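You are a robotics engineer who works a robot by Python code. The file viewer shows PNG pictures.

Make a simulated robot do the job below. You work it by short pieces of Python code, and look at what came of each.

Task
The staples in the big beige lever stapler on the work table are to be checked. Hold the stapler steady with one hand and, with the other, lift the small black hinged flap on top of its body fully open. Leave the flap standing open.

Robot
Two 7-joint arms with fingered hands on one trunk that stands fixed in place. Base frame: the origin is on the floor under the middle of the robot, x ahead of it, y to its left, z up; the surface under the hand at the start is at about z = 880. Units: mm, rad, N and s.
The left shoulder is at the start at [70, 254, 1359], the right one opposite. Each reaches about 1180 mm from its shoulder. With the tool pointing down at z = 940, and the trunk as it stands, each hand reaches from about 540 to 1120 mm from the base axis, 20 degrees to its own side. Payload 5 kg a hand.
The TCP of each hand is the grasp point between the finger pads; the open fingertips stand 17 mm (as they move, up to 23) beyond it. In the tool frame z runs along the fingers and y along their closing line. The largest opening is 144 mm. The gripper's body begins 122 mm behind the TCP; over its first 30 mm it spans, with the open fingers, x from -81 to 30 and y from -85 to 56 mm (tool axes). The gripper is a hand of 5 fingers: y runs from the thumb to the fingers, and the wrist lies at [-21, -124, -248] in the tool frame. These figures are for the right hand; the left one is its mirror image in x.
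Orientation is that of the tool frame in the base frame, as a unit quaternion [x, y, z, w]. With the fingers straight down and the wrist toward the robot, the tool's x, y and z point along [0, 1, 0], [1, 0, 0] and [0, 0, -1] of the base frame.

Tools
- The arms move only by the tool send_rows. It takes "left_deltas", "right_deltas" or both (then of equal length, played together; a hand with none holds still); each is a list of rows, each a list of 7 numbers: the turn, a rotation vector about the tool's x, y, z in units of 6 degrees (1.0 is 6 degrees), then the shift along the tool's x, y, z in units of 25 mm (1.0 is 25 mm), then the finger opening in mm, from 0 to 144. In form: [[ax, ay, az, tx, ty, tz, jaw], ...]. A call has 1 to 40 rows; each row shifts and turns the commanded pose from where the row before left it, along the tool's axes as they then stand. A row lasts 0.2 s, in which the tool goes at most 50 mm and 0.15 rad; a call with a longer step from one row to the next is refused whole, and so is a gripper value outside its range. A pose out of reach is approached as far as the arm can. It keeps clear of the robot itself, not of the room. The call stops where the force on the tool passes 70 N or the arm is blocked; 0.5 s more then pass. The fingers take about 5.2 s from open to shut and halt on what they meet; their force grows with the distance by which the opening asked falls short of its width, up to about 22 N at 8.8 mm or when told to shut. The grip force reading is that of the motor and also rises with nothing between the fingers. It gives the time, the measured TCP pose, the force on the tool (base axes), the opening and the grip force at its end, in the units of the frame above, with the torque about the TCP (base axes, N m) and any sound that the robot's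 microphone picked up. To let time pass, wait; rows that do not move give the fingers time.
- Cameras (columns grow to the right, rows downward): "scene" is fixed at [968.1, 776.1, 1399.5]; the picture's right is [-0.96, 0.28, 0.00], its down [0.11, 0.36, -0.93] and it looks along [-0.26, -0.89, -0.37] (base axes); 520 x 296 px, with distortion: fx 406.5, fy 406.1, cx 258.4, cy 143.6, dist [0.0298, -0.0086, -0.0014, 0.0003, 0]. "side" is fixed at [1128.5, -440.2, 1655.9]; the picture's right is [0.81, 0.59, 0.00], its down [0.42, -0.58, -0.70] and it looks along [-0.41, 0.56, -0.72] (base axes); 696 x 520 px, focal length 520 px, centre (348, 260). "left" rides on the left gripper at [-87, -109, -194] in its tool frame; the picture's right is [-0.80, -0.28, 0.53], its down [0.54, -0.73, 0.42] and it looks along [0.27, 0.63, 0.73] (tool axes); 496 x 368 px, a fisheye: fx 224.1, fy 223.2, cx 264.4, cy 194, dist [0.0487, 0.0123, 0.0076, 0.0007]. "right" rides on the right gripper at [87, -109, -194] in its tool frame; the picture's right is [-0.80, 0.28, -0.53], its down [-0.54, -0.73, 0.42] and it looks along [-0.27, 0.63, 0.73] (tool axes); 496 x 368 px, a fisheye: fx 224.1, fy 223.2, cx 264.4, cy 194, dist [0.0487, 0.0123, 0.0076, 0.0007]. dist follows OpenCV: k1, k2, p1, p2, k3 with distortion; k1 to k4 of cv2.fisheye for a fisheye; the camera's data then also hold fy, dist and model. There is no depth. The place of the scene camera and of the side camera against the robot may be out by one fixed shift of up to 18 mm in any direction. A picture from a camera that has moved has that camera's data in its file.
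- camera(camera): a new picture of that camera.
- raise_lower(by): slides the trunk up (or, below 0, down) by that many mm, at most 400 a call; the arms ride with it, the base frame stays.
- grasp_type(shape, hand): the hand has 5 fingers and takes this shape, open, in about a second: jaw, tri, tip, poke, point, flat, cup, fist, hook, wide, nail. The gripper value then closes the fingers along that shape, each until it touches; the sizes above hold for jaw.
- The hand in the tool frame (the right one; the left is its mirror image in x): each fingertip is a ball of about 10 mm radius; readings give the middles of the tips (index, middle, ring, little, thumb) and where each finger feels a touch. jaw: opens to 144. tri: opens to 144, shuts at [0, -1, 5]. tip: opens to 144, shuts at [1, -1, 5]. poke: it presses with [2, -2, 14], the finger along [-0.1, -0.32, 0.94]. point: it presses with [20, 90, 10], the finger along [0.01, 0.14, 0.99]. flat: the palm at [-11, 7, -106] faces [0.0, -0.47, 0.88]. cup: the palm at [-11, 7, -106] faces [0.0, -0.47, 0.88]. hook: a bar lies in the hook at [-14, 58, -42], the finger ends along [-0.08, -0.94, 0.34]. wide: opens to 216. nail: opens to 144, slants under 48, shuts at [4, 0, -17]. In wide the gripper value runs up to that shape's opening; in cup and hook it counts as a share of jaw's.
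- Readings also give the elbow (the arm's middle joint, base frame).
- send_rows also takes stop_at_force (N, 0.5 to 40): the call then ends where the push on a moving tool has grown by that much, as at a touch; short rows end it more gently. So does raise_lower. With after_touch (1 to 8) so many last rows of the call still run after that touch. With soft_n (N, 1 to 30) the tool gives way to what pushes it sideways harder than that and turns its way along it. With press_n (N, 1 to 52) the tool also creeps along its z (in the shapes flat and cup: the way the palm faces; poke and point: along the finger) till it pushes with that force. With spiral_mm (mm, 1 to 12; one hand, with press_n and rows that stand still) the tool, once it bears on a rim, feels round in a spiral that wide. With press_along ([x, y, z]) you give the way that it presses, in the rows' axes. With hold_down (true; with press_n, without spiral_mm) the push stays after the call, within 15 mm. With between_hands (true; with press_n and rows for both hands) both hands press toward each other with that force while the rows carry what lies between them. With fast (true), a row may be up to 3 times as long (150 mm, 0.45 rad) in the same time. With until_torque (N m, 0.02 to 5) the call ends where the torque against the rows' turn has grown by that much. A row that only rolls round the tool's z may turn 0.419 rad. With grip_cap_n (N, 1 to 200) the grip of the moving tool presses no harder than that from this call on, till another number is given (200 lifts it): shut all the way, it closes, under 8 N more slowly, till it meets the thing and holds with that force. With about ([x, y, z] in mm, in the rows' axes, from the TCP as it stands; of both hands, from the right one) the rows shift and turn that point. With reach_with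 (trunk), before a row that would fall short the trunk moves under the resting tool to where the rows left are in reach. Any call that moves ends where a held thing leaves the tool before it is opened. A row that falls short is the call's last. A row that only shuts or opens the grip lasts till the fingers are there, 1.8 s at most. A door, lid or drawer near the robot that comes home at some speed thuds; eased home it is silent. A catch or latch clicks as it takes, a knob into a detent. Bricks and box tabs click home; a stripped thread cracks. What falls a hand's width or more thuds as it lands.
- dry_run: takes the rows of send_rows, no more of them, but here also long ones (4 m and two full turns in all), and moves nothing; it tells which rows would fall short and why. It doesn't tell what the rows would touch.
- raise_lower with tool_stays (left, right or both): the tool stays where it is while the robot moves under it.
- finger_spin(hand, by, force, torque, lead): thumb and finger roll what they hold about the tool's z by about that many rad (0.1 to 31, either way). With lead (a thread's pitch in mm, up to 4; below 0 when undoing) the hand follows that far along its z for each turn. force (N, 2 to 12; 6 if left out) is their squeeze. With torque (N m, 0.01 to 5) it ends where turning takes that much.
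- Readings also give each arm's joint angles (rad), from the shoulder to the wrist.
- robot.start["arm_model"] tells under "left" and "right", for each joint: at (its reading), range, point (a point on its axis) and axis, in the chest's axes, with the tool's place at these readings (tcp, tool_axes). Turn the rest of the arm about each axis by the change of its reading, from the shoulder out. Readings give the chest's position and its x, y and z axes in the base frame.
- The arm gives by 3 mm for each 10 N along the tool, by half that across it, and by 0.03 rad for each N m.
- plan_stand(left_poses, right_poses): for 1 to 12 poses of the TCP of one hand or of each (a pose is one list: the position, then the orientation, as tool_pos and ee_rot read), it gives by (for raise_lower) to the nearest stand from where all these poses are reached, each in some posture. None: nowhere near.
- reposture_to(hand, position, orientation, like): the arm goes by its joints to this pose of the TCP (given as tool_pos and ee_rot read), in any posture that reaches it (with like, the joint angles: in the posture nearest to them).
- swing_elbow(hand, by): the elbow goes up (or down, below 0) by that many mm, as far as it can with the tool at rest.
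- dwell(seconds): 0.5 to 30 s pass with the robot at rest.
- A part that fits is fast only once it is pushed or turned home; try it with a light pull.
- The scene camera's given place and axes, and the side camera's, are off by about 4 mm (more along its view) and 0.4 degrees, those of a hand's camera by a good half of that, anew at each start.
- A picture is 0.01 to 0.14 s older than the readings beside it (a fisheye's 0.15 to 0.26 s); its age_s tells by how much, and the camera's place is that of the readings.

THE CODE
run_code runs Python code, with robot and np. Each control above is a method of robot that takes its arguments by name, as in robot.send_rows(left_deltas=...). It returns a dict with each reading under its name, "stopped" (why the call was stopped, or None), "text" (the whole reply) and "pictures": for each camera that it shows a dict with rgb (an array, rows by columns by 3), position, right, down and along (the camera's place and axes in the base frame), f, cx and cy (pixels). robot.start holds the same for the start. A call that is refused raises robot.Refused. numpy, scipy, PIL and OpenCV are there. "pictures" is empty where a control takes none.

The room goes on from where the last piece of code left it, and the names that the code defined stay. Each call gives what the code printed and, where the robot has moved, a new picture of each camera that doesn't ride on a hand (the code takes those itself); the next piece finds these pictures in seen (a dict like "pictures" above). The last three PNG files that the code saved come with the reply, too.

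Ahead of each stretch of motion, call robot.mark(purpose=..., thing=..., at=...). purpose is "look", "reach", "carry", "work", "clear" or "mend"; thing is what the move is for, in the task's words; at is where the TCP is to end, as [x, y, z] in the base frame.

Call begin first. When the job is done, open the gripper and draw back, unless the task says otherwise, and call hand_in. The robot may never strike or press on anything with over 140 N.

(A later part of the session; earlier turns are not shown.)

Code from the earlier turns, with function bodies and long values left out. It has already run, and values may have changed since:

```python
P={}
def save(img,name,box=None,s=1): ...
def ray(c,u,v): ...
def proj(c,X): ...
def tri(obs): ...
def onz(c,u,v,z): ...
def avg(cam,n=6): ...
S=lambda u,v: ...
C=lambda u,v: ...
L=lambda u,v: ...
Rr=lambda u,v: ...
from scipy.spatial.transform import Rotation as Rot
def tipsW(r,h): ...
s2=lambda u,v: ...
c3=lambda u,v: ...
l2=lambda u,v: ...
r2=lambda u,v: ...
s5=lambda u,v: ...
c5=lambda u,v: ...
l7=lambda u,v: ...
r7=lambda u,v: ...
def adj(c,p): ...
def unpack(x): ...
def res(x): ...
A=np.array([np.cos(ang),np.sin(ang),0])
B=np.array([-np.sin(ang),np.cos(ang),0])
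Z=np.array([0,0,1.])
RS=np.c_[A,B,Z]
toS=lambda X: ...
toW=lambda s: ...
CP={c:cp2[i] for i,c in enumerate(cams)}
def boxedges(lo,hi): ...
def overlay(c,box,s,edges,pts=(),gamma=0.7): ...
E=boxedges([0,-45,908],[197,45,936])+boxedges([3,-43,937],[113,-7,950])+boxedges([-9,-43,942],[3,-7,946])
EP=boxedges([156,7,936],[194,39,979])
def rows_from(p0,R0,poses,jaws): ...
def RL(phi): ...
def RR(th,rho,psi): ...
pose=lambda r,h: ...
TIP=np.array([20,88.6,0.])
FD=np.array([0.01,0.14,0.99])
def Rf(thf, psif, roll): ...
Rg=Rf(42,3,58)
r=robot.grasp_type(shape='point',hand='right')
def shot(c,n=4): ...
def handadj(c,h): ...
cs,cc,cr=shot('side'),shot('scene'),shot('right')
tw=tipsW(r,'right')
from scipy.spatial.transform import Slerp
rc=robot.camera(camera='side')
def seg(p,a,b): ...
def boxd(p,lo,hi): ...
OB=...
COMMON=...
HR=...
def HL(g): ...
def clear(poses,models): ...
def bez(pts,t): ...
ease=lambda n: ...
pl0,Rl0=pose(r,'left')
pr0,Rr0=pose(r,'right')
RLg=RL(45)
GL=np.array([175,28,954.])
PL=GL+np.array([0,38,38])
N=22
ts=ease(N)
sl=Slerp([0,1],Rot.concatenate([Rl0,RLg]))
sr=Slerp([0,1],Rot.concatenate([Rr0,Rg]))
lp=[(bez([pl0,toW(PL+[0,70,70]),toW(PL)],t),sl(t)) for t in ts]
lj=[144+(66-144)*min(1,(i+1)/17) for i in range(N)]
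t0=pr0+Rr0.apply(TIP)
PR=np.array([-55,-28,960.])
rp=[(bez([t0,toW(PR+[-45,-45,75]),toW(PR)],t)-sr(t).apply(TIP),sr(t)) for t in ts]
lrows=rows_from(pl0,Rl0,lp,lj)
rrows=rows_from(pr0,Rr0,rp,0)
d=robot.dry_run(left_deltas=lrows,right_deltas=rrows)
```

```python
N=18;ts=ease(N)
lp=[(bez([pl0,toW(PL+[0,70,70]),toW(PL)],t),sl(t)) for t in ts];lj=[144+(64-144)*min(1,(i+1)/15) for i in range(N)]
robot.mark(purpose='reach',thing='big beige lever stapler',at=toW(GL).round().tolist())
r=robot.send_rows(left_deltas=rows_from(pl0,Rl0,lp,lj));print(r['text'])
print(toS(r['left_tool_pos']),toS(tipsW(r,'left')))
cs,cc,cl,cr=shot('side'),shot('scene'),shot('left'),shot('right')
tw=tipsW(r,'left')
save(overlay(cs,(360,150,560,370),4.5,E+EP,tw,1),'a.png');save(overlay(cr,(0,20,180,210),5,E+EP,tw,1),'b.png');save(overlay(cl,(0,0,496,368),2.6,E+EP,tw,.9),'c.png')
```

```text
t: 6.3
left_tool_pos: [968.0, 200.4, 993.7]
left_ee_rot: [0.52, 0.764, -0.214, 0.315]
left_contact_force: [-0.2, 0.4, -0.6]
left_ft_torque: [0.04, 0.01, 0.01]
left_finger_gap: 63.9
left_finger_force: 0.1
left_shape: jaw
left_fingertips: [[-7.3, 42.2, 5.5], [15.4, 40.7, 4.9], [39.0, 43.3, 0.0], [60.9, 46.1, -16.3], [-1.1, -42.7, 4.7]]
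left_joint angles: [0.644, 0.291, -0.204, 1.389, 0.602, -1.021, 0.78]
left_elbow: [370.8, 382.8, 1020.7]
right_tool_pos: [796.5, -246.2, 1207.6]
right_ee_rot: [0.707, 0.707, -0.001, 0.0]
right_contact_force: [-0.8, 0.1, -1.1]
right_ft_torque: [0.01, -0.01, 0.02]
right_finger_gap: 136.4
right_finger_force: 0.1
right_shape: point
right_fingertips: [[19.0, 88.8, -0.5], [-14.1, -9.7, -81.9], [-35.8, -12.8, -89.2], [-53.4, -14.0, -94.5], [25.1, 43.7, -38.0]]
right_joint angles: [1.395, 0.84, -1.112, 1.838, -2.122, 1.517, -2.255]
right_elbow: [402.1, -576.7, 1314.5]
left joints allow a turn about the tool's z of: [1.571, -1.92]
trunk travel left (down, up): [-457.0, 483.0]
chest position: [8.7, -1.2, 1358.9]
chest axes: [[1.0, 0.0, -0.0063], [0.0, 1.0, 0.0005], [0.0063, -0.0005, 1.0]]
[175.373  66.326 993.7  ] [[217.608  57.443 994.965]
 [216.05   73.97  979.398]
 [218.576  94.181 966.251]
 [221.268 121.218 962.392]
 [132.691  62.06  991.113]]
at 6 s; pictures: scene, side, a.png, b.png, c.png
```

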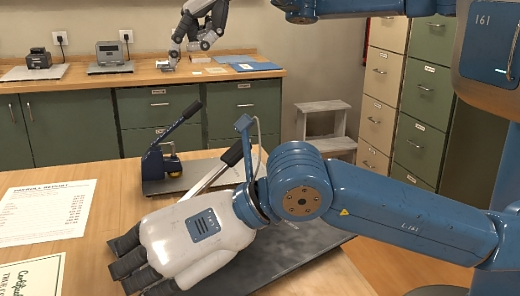

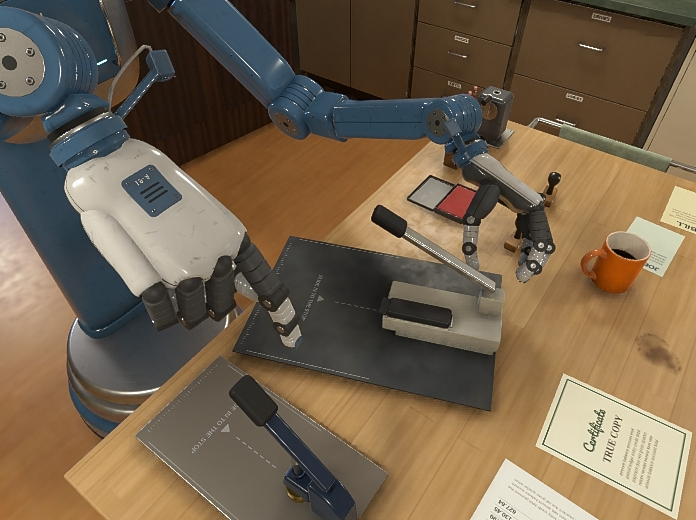

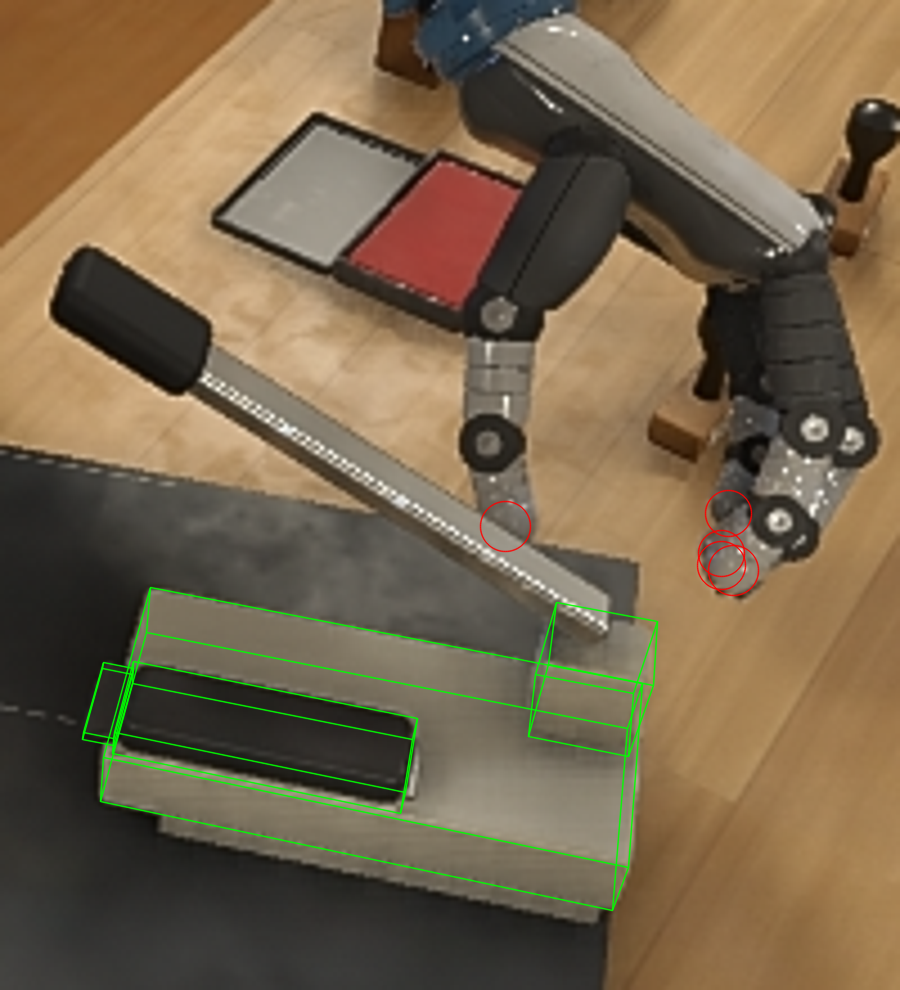

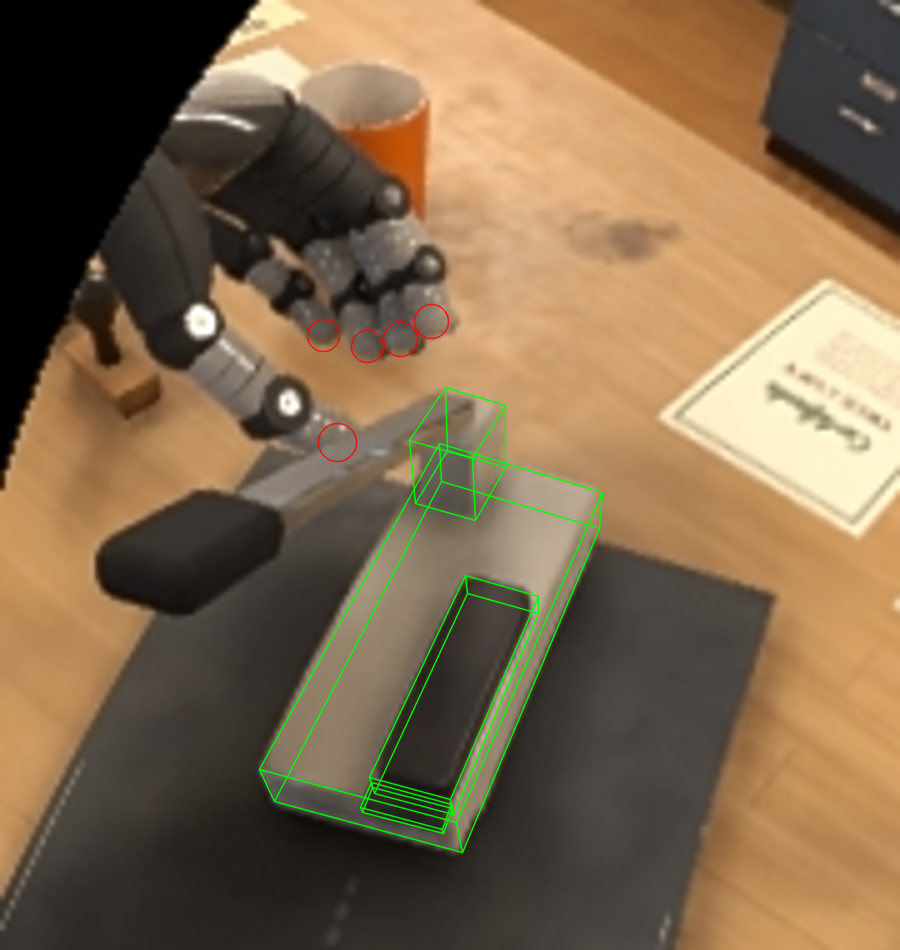

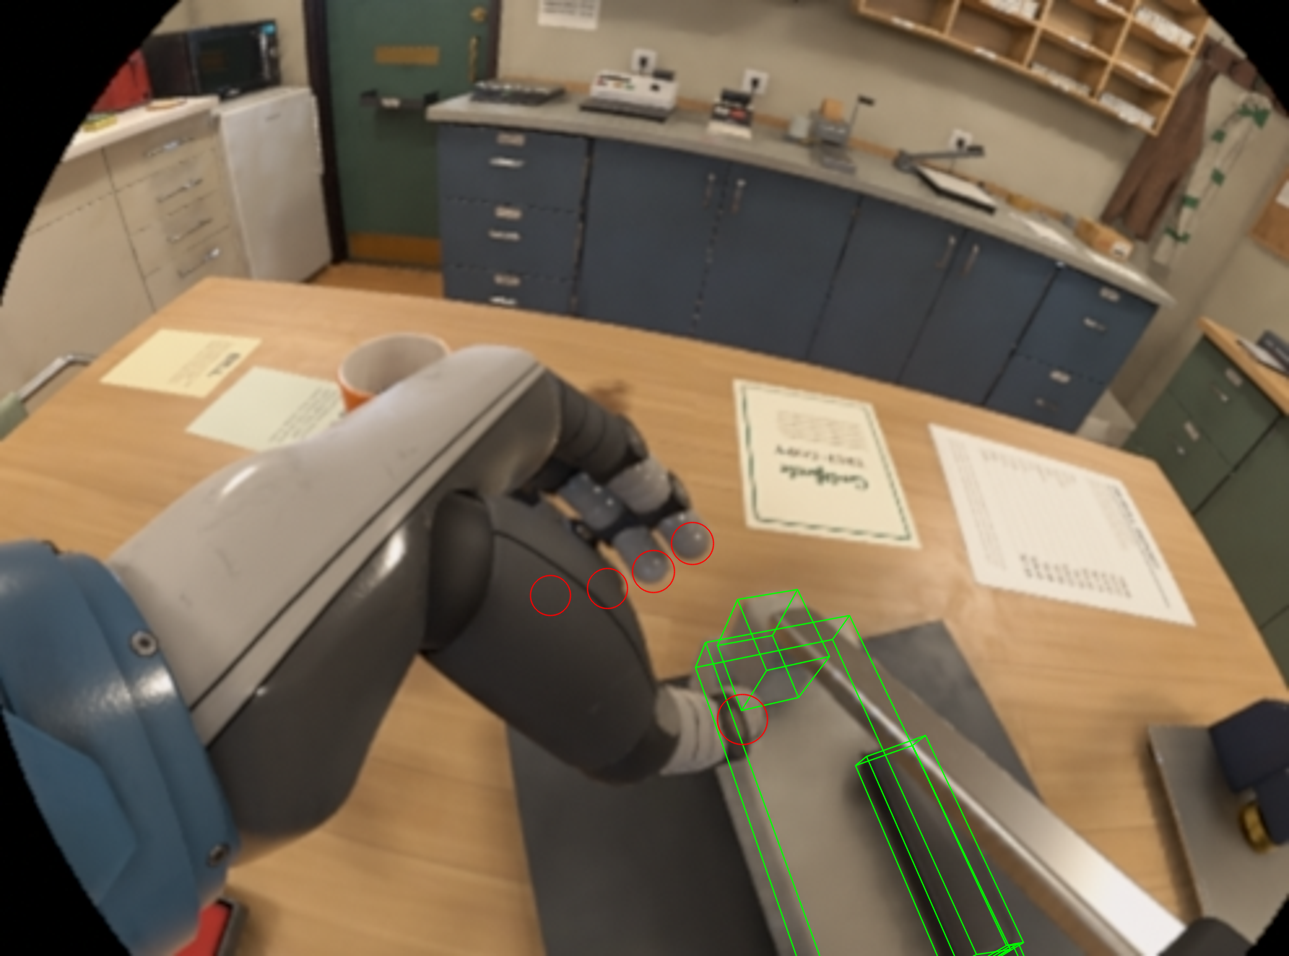

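```python
p,R_=pose(r,'left');GL=np.array([175.5,27,952.])
ts=ease(7);lp=[(p+(toW(GL)-p)*t,R_) for t in ts]
r=robot.send_rows(left_deltas=rows_from(p,R_,lp,[64,64,64,61,58,55,52]),stop_at_force=6)
print(r['stopped'],toS(r['left_tool_pos']),r['left_contact_force'],r['left_finger_gap']);print(toS(tipsW(r,'left')))
if r['stopped'] is None:
    robot.mark(purpose='work',thing='hold the big beige lever stapler steady',at=toW(GL).round().tolist())
    r=robot.send_rows(left_deltas=[[0,0,0,0,0,0,28]]*2,grip_cap_n=14)
    print(r['text']);print(toS(tipsW(r,'left')))
cs,cl,cr=shot('side'),shot('left'),shot('right')
tw=tipsW(r,'left')
save(overlay(cs,(360,150,560,370),4.5,E[:12],[],1),'a.png');save(overlay(cr,(0,20,180,210),5,[],[],1),'b.png');save(overlay(cl,(0,0,496,368),2.6,[],[],.9),'c.png')
```

```text
None [174.029  26.816 952.   ] [0.3, 0.1, 1.6] 52.4
[[209.223  17.066 954.781]
 [210.072  34.996 938.068]
 [211.409  55.181 924.474]
 [215.206  82.201 921.864]
 [139.837  22.988 949.755]]
t: 10.9
left_tool_pos: [981.6, 163.3, 951.4]
left_ee_rot: [0.521, 0.764, -0.213, 0.316]
left_contact_force: [-1.9, 0.0, 1.1]
left_mean force: [-1.22, -0.42, 1.74]
left_ft_torque: [0.0, -0.01, 0.06]
left_finger_gap: 39.6
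left_finger_force: 13.9
left_shape: jaw
left_fingertips: [[-8.6, 26.0, 5.3], [15.3, 30.7, 6.2], [39.0, 25.9, -0.5], [59.8, 28.0, -16.7], [-2.3, -30.6, 3.7]]
left_touch: [[-8.9, 18.0, 5.0], [15.9, 22.8, 6.7], [32.7, 23.4, 6.6], -, [-1.2, -23.2, 5.0]]
left_joint angles: [0.644, 0.23, -0.234, 1.3, 0.553, -0.935, 0.773]
left_elbow: [372.1, 353.6, 1015.0]
right_tool_pos: [795.8, -245.9, 1206.7]
right_ee_rot: [0.707, 0.707, -0.001, 0.0]
right_contact_force: [0.7, -0.3, 0.3]
right_mean force: [-0.01, -0.39, 0.0]
right_ft_torque: [0.02, -0.01, -0.02]
right_finger_gap: 136.4
right_finger_force: 0.1
right_shape: point
right_fingertips: [[19.0, 88.8, -0.5], [-14.1, -9.7, -81.9], [-35.8, -12.8, -89.2], [-53.4, -14.0, -94.5], [25.1, 43.7, -38.0]]
right_joint angles: [1.395, 0.84, -1.112, 1.838, -2.122, 1.517, -2.255]
right_elbow: [406.3, -580.7, 1314.7]
left joints allow a turn about the tool's z of: [1.396, -1.745]
trunk travel left (down, up): [-457.0, 483.0]
chest position: [8.2, -1.6, 1358.9]
chest axes: [[1.0, 0.0, -0.006], [0.0, 1.0, 0.0007], [0.006, -0.0007, 1.0]]
[[200.593  17.077 953.797]
 [205.301  33.421 936.338]
 [200.469  54.943 924.376]
 [202.486  81.125 921.226]
 [143.987  22.471 950.278]]
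at 11 s; pictures: scene, side, a.png, b.png, c.png
```

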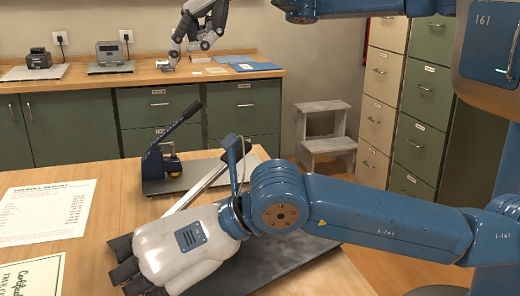

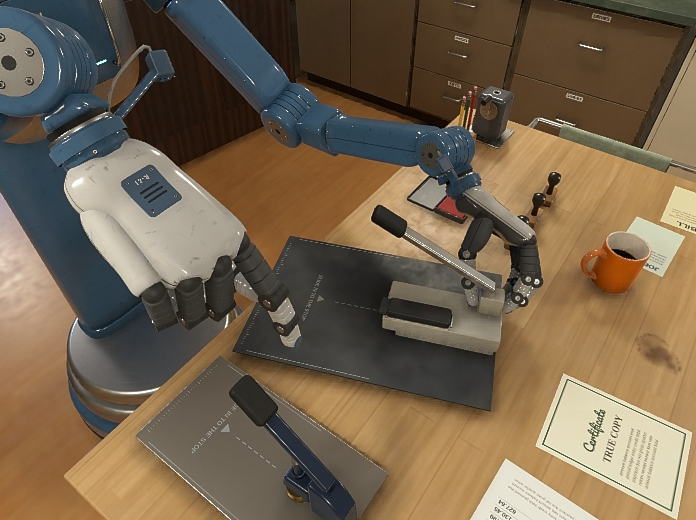

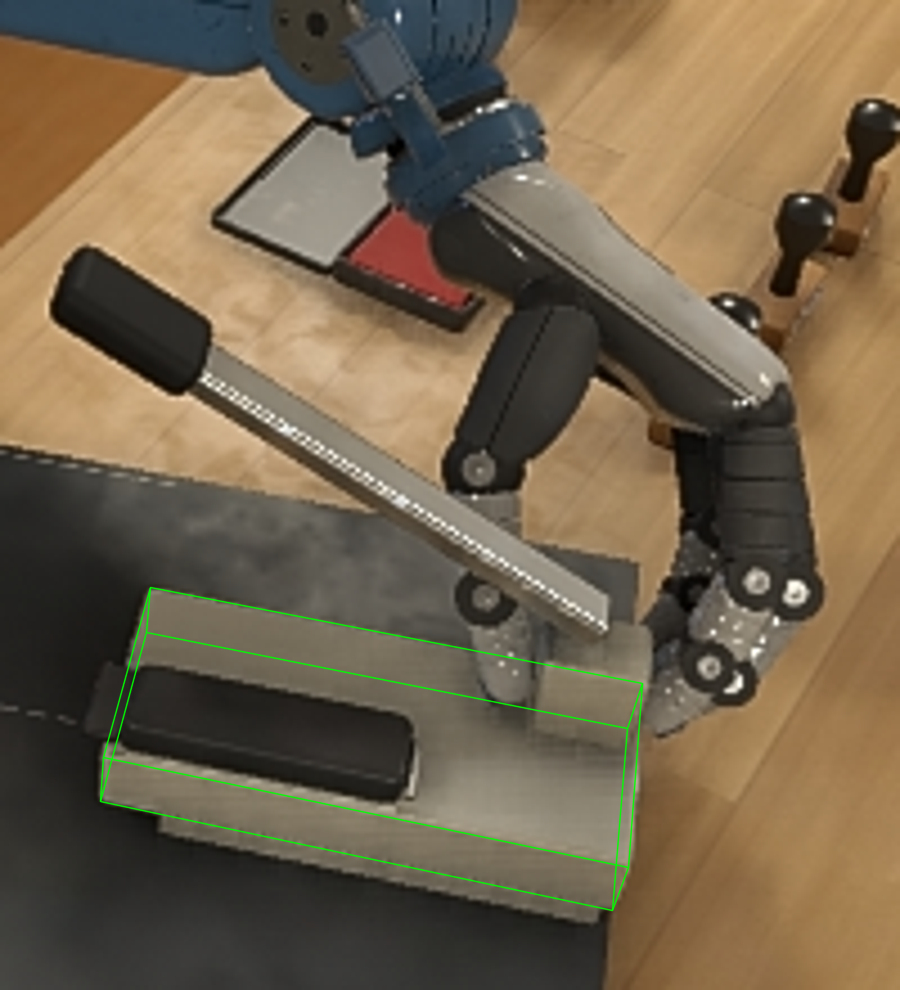

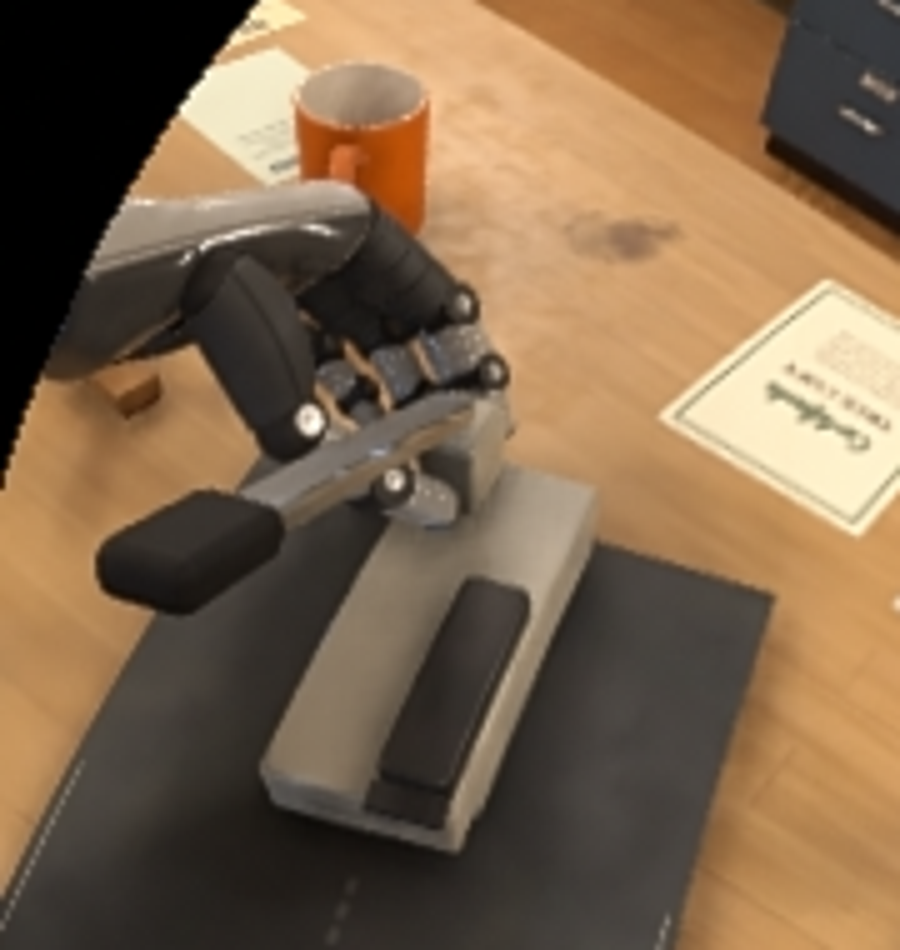

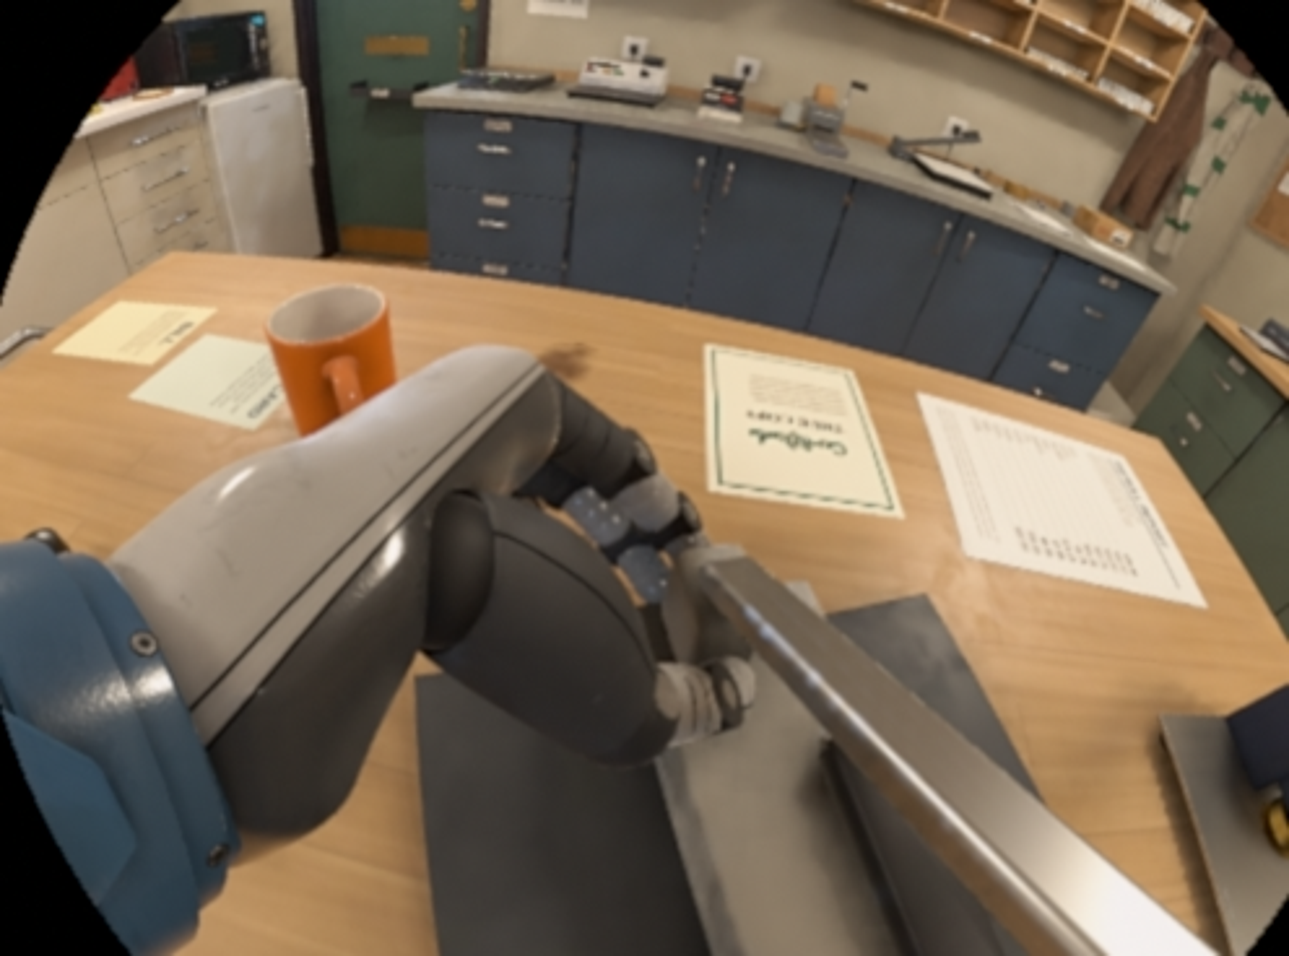

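```python
p,R_=pose(r,'left')
r=robot.send_rows(left_deltas=[[0,0,0,0,0,0,28]]*2,press_n=6,press_along=R_.inv().apply([0,0,-1]).tolist(),hold_down=True)
print(r['stopped'],toS(r['left_tool_pos']),r['left_contact_force'],r['left_finger_gap'],r['left_finger_force'],r.get('left_touch'))
pr0,Rr0=pose(r,'right');TIP=np.array(r['right_fingertips'][0])
t0=pr0+Rr0.apply(TIP);PR=np.array([-38,-26,934.])
N=20;ts=ease(N);sr=Slerp([0,1],Rot.concatenate([Rr0,Rg]))
rp=[(bez([t0,toW(PR+[-70,-40,85]),toW(PR)],t)-sr(t).apply(TIP),sr(t)) for t in ts]
HR=COMMON+[((19,89,0),10),((20,86,-26),12),((20,76,-62),14),((25,44,-38),11),((25,30,-30),13),((25,25,-65),16),((-15,35,-45),20),((-55,30,-50),22),((-14,-12,-55),14),((15,-30,-110),25)]
print(clear(rp,[HR]*N));print(clear([(toW([-12,-26,922])-Rg.apply(TIP),Rg)],[HR[:len(COMMON)]+HR[len(COMMON)+2:]]))
rrows=rows_from(pr0,Rr0,rp,144)
w=np.array(rrows);print(np.linalg.norm(w[:,:3],axis=1).max()*np.radians(6),np.linalg.norm(w[:,3:6],axis=1).max()*25)
more=[(toW(s)-Rg.apply(TIP),Rg) for s in [(-12,-26,922),(-12,-26,945),(10,-26,985),(50,-26,1030),(110,-26,1048),(160,-26,1040)]]
print(robot.dry_run(right_deltas=rows_from(pr0,Rr0,rp+more,144))['text'])
```

```text
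None [174.603  26.914 951.2  ] [-2.9, -0.6, 4.1] 39.6 13.9 [[-8.5, 17.5, 4.5], [16.1, 22.7, 5.5], [33.1, 22.9, 7.2], None, [-0.8, -23.8, 6.5]]
{'body': (28, 19, (19, 89, 0)), 'flap': (19, 19, (19, 89, 0)), 'board': (25, 19, (25, 30, -30)), 'emb': (53, 6, (-55, 30, -50))}
{'body': (45, 0, (-15, 35, -45)), 'flap': (36, 0, (-15, 35, -45)), 'board': (13, 0, (25, 30, -30))}
0.12165004352225656 30.187055747102047
every row is in reach
right fingertips at the last pose, as now bent (base frame): [[988.0, 110.0, 1042.0], [949.0, -6.0, 1091.0], [960.0, -16.0, 1110.0], [968.0, -22.0, 1124.0], [954.0, 62.0, 1051.0]]
at 12 s; pictures: scene, side
```

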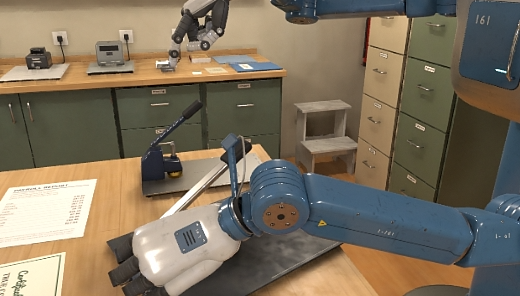

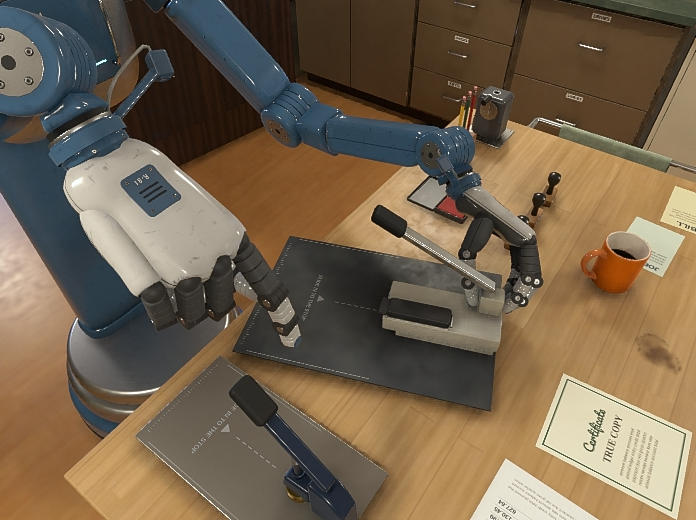

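```python
robot.mark(purpose='reach',thing='small black hinged flap of the stapler',at=(toW([-12,-26,923])-Rg.apply(TIP)).round().tolist())
r=robot.send_rows(right_deltas=rrows);print(r['text'])
def rep(r):
    print('stopped',r['stopped'],'t',r['t'])
    print('R tip',toS(tipsW(r,'right')[0]).round(1),'tool',r['right_fingertips'][0],'F(S)',(np.array(r.get('right_mean force',r['right_contact_force']))@RS).round(1),'touch',r.get('right_touch'),'q',r['right_joint angles'])
    print('L',toS(r['left_tool_pos']).round(1),'F(S)',(np.array(r['left_contact_force'])@RS).round(1),r['left_finger_gap'],r['left_finger_force'],r.get('left_touch'))
rep(r)
cs,cl,cr=shot('side'),shot('left'),shot('right')
tw=tipsW(r,'right')[[0,4]]
save(overlay(cs,(280,230,480,400),5.5,E,tw,.8),'a.png');save(overlay(cr,(130,60,370,280),4.5,E,tw,.8),'b.png')
```

```text
t: 16.5
left_tool_pos: [981.7, 163.3, 950.9]
left_ee_rot: [0.521, 0.764, -0.212, 0.316]
left_contact_force: [-2.3, -1.4, 6.0]
left_still pressing with: 6
left_ft_torque: [-0.03, 0.07, -0.04]
left_finger_gap: 41.0
left_finger_force: 14.1
left_shape: jaw
left_fingertips: [[-7.2, 25.6, 5.3], [14.7, 31.1, 4.8], [38.8, 25.9, -0.2], [59.8, 28.0, -16.7], [-2.3, -30.6, 3.7]]
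left_touch: [[-7.9, 17.7, 5.2], [15.4, 23.5, 6.3], [33.0, 22.6, 5.8], -, [0.0, -23.6, 6.8]]
left_joint angles: [0.646, 0.229, -0.234, 1.295, 0.557, -0.934, 0.77]
left_elbow: [372.6, 352.3, 1015.1]
right_tool_pos: [811.3, -51.1, 921.0]
right_ee_rot: [0.088, 0.92, 0.128, 0.358]
right_contact_force: [-0.3, -0.7, 0.6]
right_ft_torque: [0.03, -0.01, -0.01]
right_finger_gap: 136.4
right_finger_force: 0.0
right_shape: point
right_fingertips: [[19.0, 88.8, -0.5], [-14.1, -9.7, -81.9], [-36.2, -12.8, -90.1], [-53.4, -14.0, -94.5], [25.1, 43.7, -38.0]]
right_joint angles: [1.157, 0.763, -1.628, 1.726, -2.805, 0.176, -2.988]
right_elbow: [397.6, -549.9, 1208.3]
right joints allow a turn about the tool's z of: [0.349, -0.873]
trunk travel left (down, up): [-457.0, 483.0]
chest position: [6.9, -0.4, 1357.7]
chest axes: [[1.0, 0.0, -0.0055], [0.0, 1.0, 0.0005], [0.0055, -0.0005, 1.0]]
stopped None t 16.5
R tip [-36.9 -25.  935.8] tool [19.0, 88.8, -0.5] F(S) [-0.5 -0.5  0.6] touch None q [1.157, 0.763, -1.628, 1.726, -2.805, 0.176, -2.988]
L [174.7  26.8 950.9] F(S) [-2.7 -0.5  6. ] 41.0 14.1 [[-7.9, 17.7, 5.2], [15.4, 23.5, 6.3], [33.0, 22.6, 5.8], None, [0.0, -23.6, 6.8]]
at 16 s; pictures: scene, side, a.png, b.png
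```

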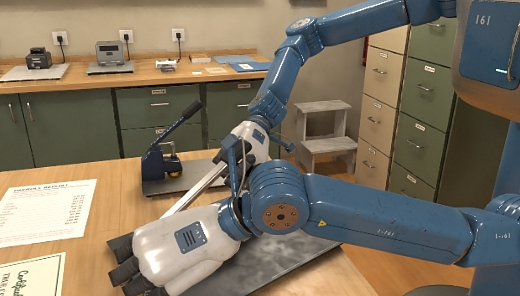

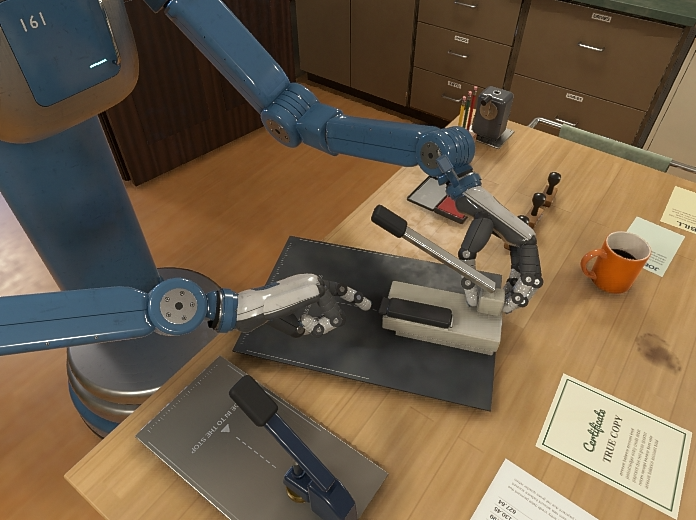

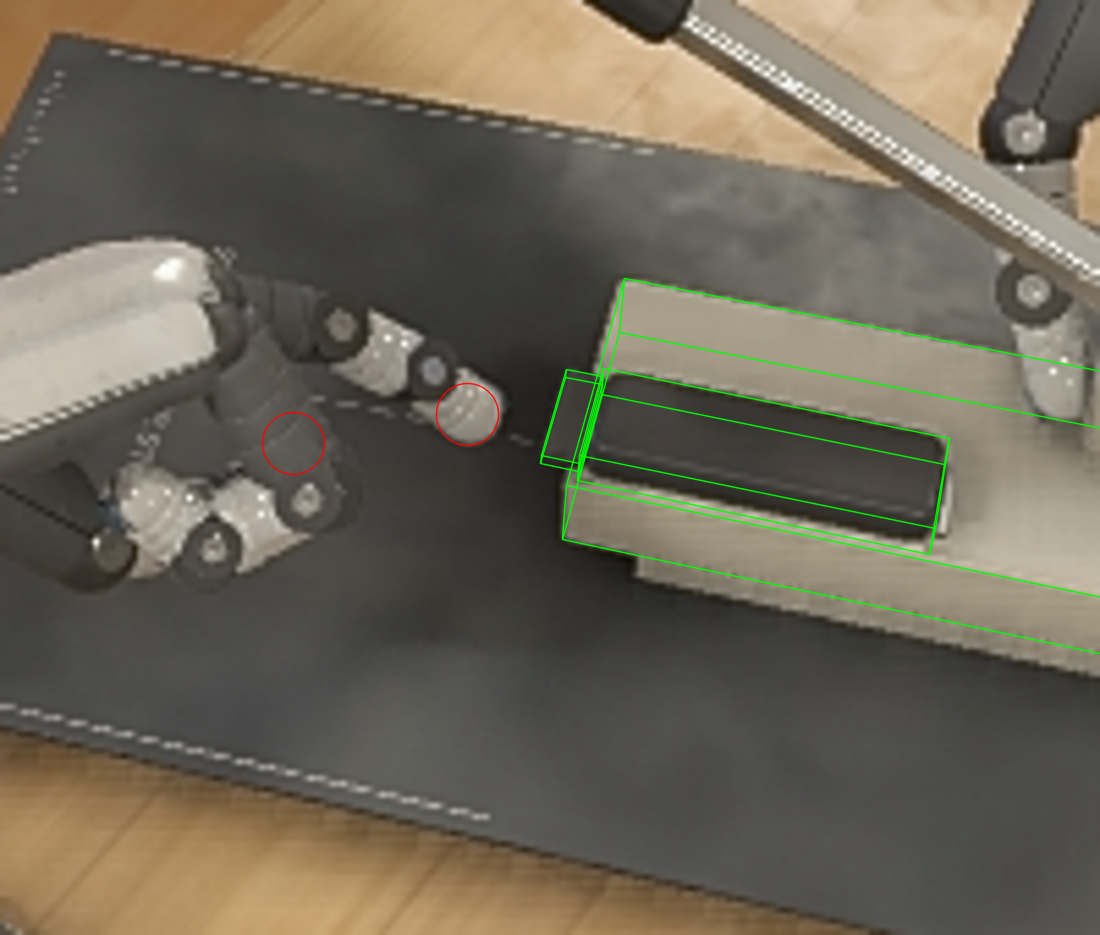

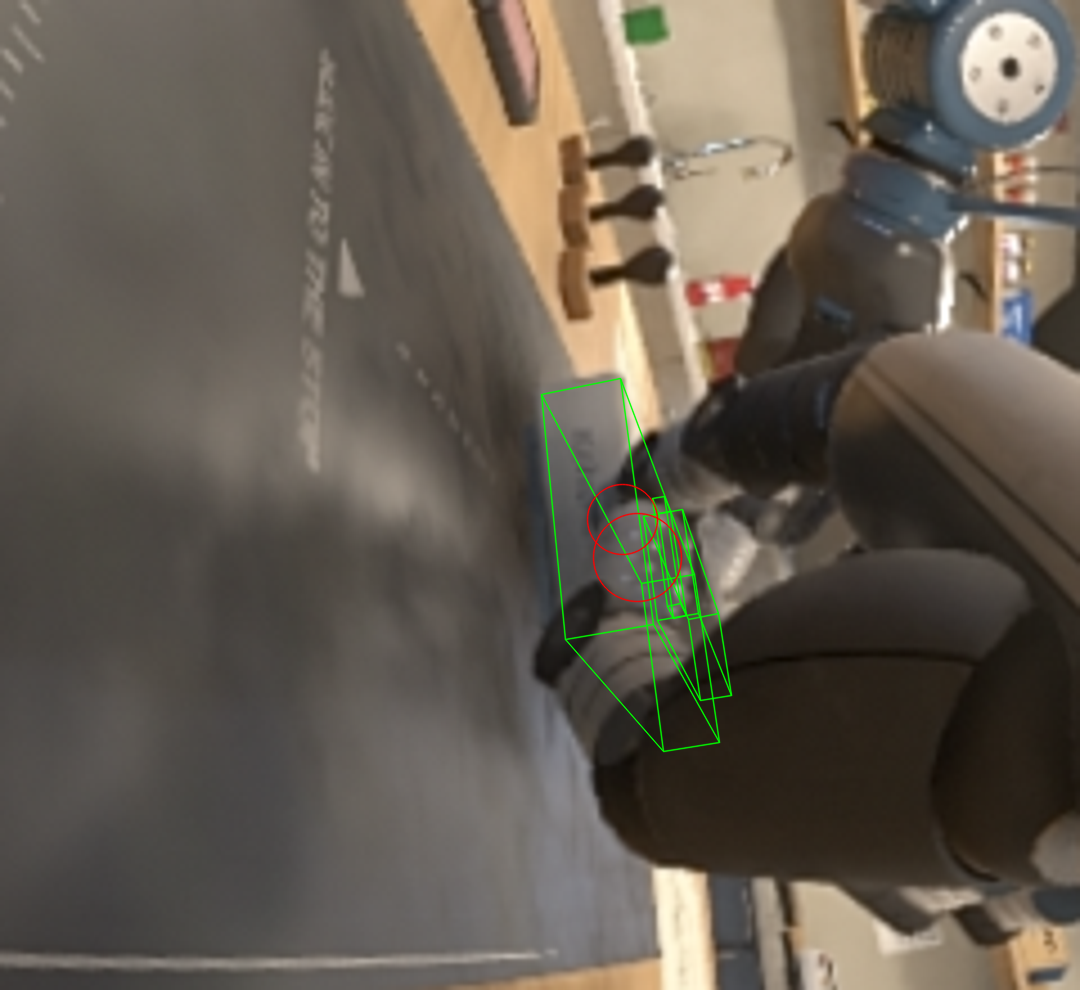

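```python
p,R_=pose(r,'right');t0=toS(p+R_.apply(TIP))
R1=Rf(42,3,55);sr=Slerp([0,1],Rot.concatenate([R_,R1]))
rp=[(toW(bez([t0,[-27,-25.5,923.5],[-11.5,-25.5,923.5]],t))-sr(t).apply(TIP),sr(t)) for t in np.linspace(0,1,7)[1:]]
rows=rows_from(p,R_,rp,144)
d=robot.dry_run(right_deltas=rows);print(d['text'])
if 'every row' in d['text']:
    r=robot.send_rows(right_deltas=rows,stop_at_force=3);rep(r)
cs,cr=shot('side'),shot('right')
tw=tipsW(r,'right')[[0]]
save(overlay(cs,(330,265,470,365),8,[],tw,.7),'a.png');save(overlay(cr,(210,110,330,240),7,E[:12],tw,.7),'b.png')
```

```text
every row is in reach
right fingertips at the last pose, as now bent (base frame): [[827.0, 47.0, 923.0], [786.0, -70.0, 969.0], [796.0, -81.0, 988.0], [804.0, -87.0, 1002.0], [792.0, 0.0, 932.0]]
stopped stopped in row 6 (right hand): the force on the tool changed by as much as was asked; the commanded pose now lies on the row's line, as far along as the tool got t 18.4
R tip [-14.5 -25.3 924.1] tool [19.0, 88.8, -0.5] F(S) [-1.1 -0.3  0.6] touch None q [1.119, 0.719, -1.593, 1.653, -2.806, 0.157, -2.974]
L [174.7  26.8 950.9] F(S) [-1.2 -0.8  6.3] 41.0 14.5 [[-8.6, 18.3, 4.9], [16.0, 22.5, 5.9], [33.0, 23.0, 5.6], None, [0.2, -24.4, 6.4]]
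at 18 s; pictures: scene, side, a.png, b.png
```

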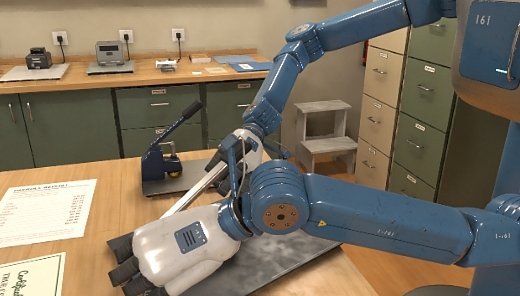

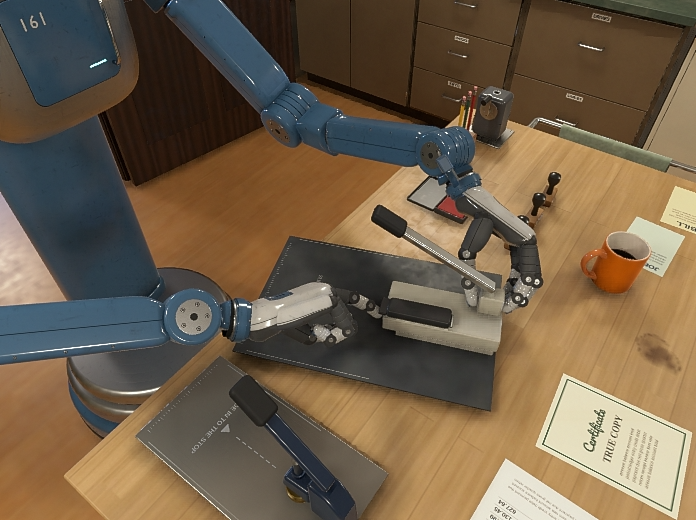

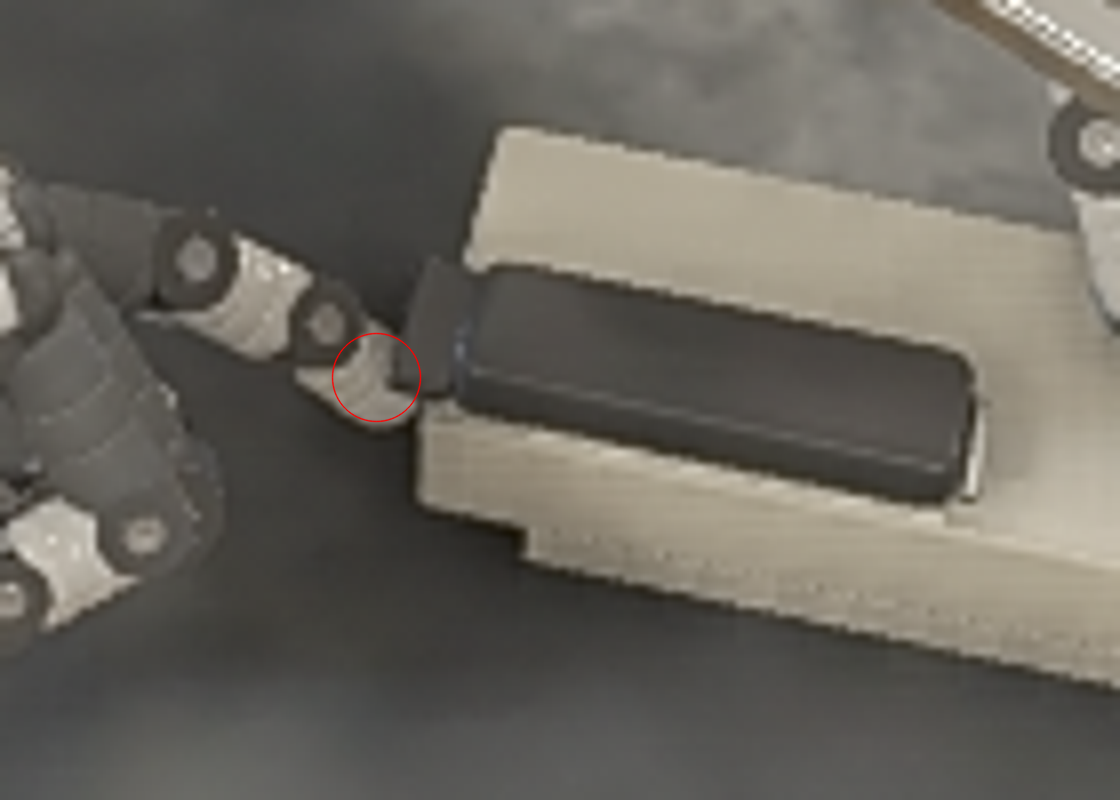

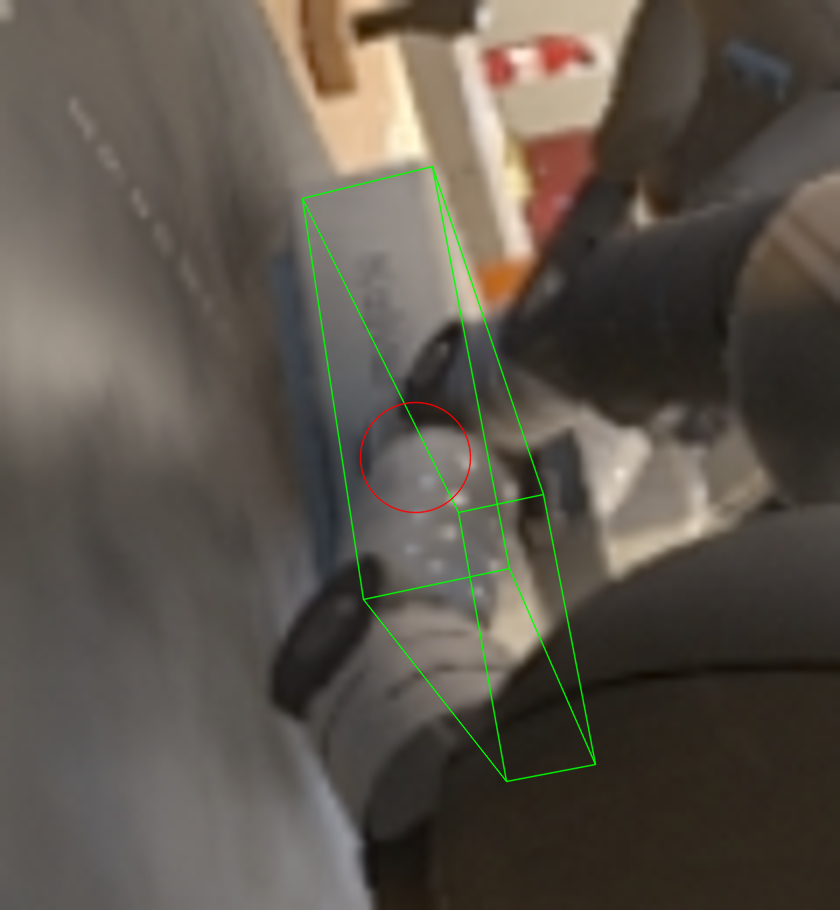

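```python
p,R_=pose(r,'right');t0=toS(p+R_.apply(TIP))
Hh=np.array([114,-25.5,941.])
pol=lambda be,rad:Hh+rad*np.array([-np.cos(np.radians(be)),0,np.sin(np.radians(be))])
pts=[np.array([-14.2,-25.4,929.]),np.array([-13.9,-25.5,933.5]),np.array([-13.5,-25.5,938.])]
for be in np.arange(1,73,2.5):
    pts.append(pol(be,np.interp(be,[0,5,10,15,20,25,30],[127,124.5,119.5,114,109,106,105])))
R2=Rf(40,3,50);sr=Slerp([0,1],Rot.concatenate([R_,R2]))
tt=np.clip((np.arange(len(pts))-4)/(len(pts)-5),0,1)
rp=[(toW(s)-sr(t).apply(TIP),sr(t)) for s,t in zip(pts,tt)]
rest=[(toW(pol(be,105))-R2.apply(TIP),R2) for be in (80,90,100,110,120)]
print(len(rp),clear(rp+rest,[HR]*99))
rows=rows_from(p,R_,rp,144)
d=robot.dry_run(right_deltas=rows_from(p,R_,rp+rest,144));print(d['text'])
if 'every row' in d['text']:
    robot.mark(purpose='work',thing='lift the small black hinged flap fully open',at=rest[2][0].round().tolist())
    r=robot.send_rows(right_deltas=rows,stop_at_force=12);rep(r);print([l for l in r['text'].split('\n') if 'sound' in l or 'heard' in l])
cs,cl,cr=shot('side'),shot('left'),shot('right')
tw=tipsW(r,'right')[[0]]
save(overlay(cs,(330,195,540,365),5,E[:12],tw,.7),'a.png');save(overlay(cr,(130,60,370,280),4,[],tw,.7),'b.png');save(overlay(cl,(230,190,496,368),4,[],tw,.7),'c.png')
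```

```text
32 {'lever': (25, 31, (20, 86, -26)), 'grip': (22, 27, (20, 76, -62)), 'body': (3, 1, (19, 89, 0)), 'flap': (-8, 4, (19, 89, 0)), 'post': (52, 36, (19, 89, 0)), 'board': (18, 0, (25, 30, -30)), 'emb': (33, 36, (-21, -158, -292))}
every row is in reach
right fingertips at the last pose, as now bent (base frame): [[993.0, 111.0, 1031.0], [945.0, -6.0, 1068.0], [953.0, -19.0, 1086.0], [962.0, -28.0, 1100.0], [956.0, 66.0, 1036.0]]
stopped None t 25.4
R tip [  80.2  -24.9 1039.4] tool [19.0, 88.8, -0.5] F(S) [ 0.1 -0.  -1.2] touch [[14.6, 98.2, 3.2], None, None, None, None] q [1.314, 0.621, -1.63, 1.55, -2.662, 0.178, -2.908]
L [174.9  26.9 951. ] F(S) [-2.2 -0.   5.3] 39.9 14.1 [[-9.4, 18.3, 4.8], [16.3, 22.8, 5.8], [32.3, 23.3, 5.7], None, [0.1, -24.1, 7.3]]
[]
at 25 s; pictures: scene, side, a.png, b.png, c.png
```

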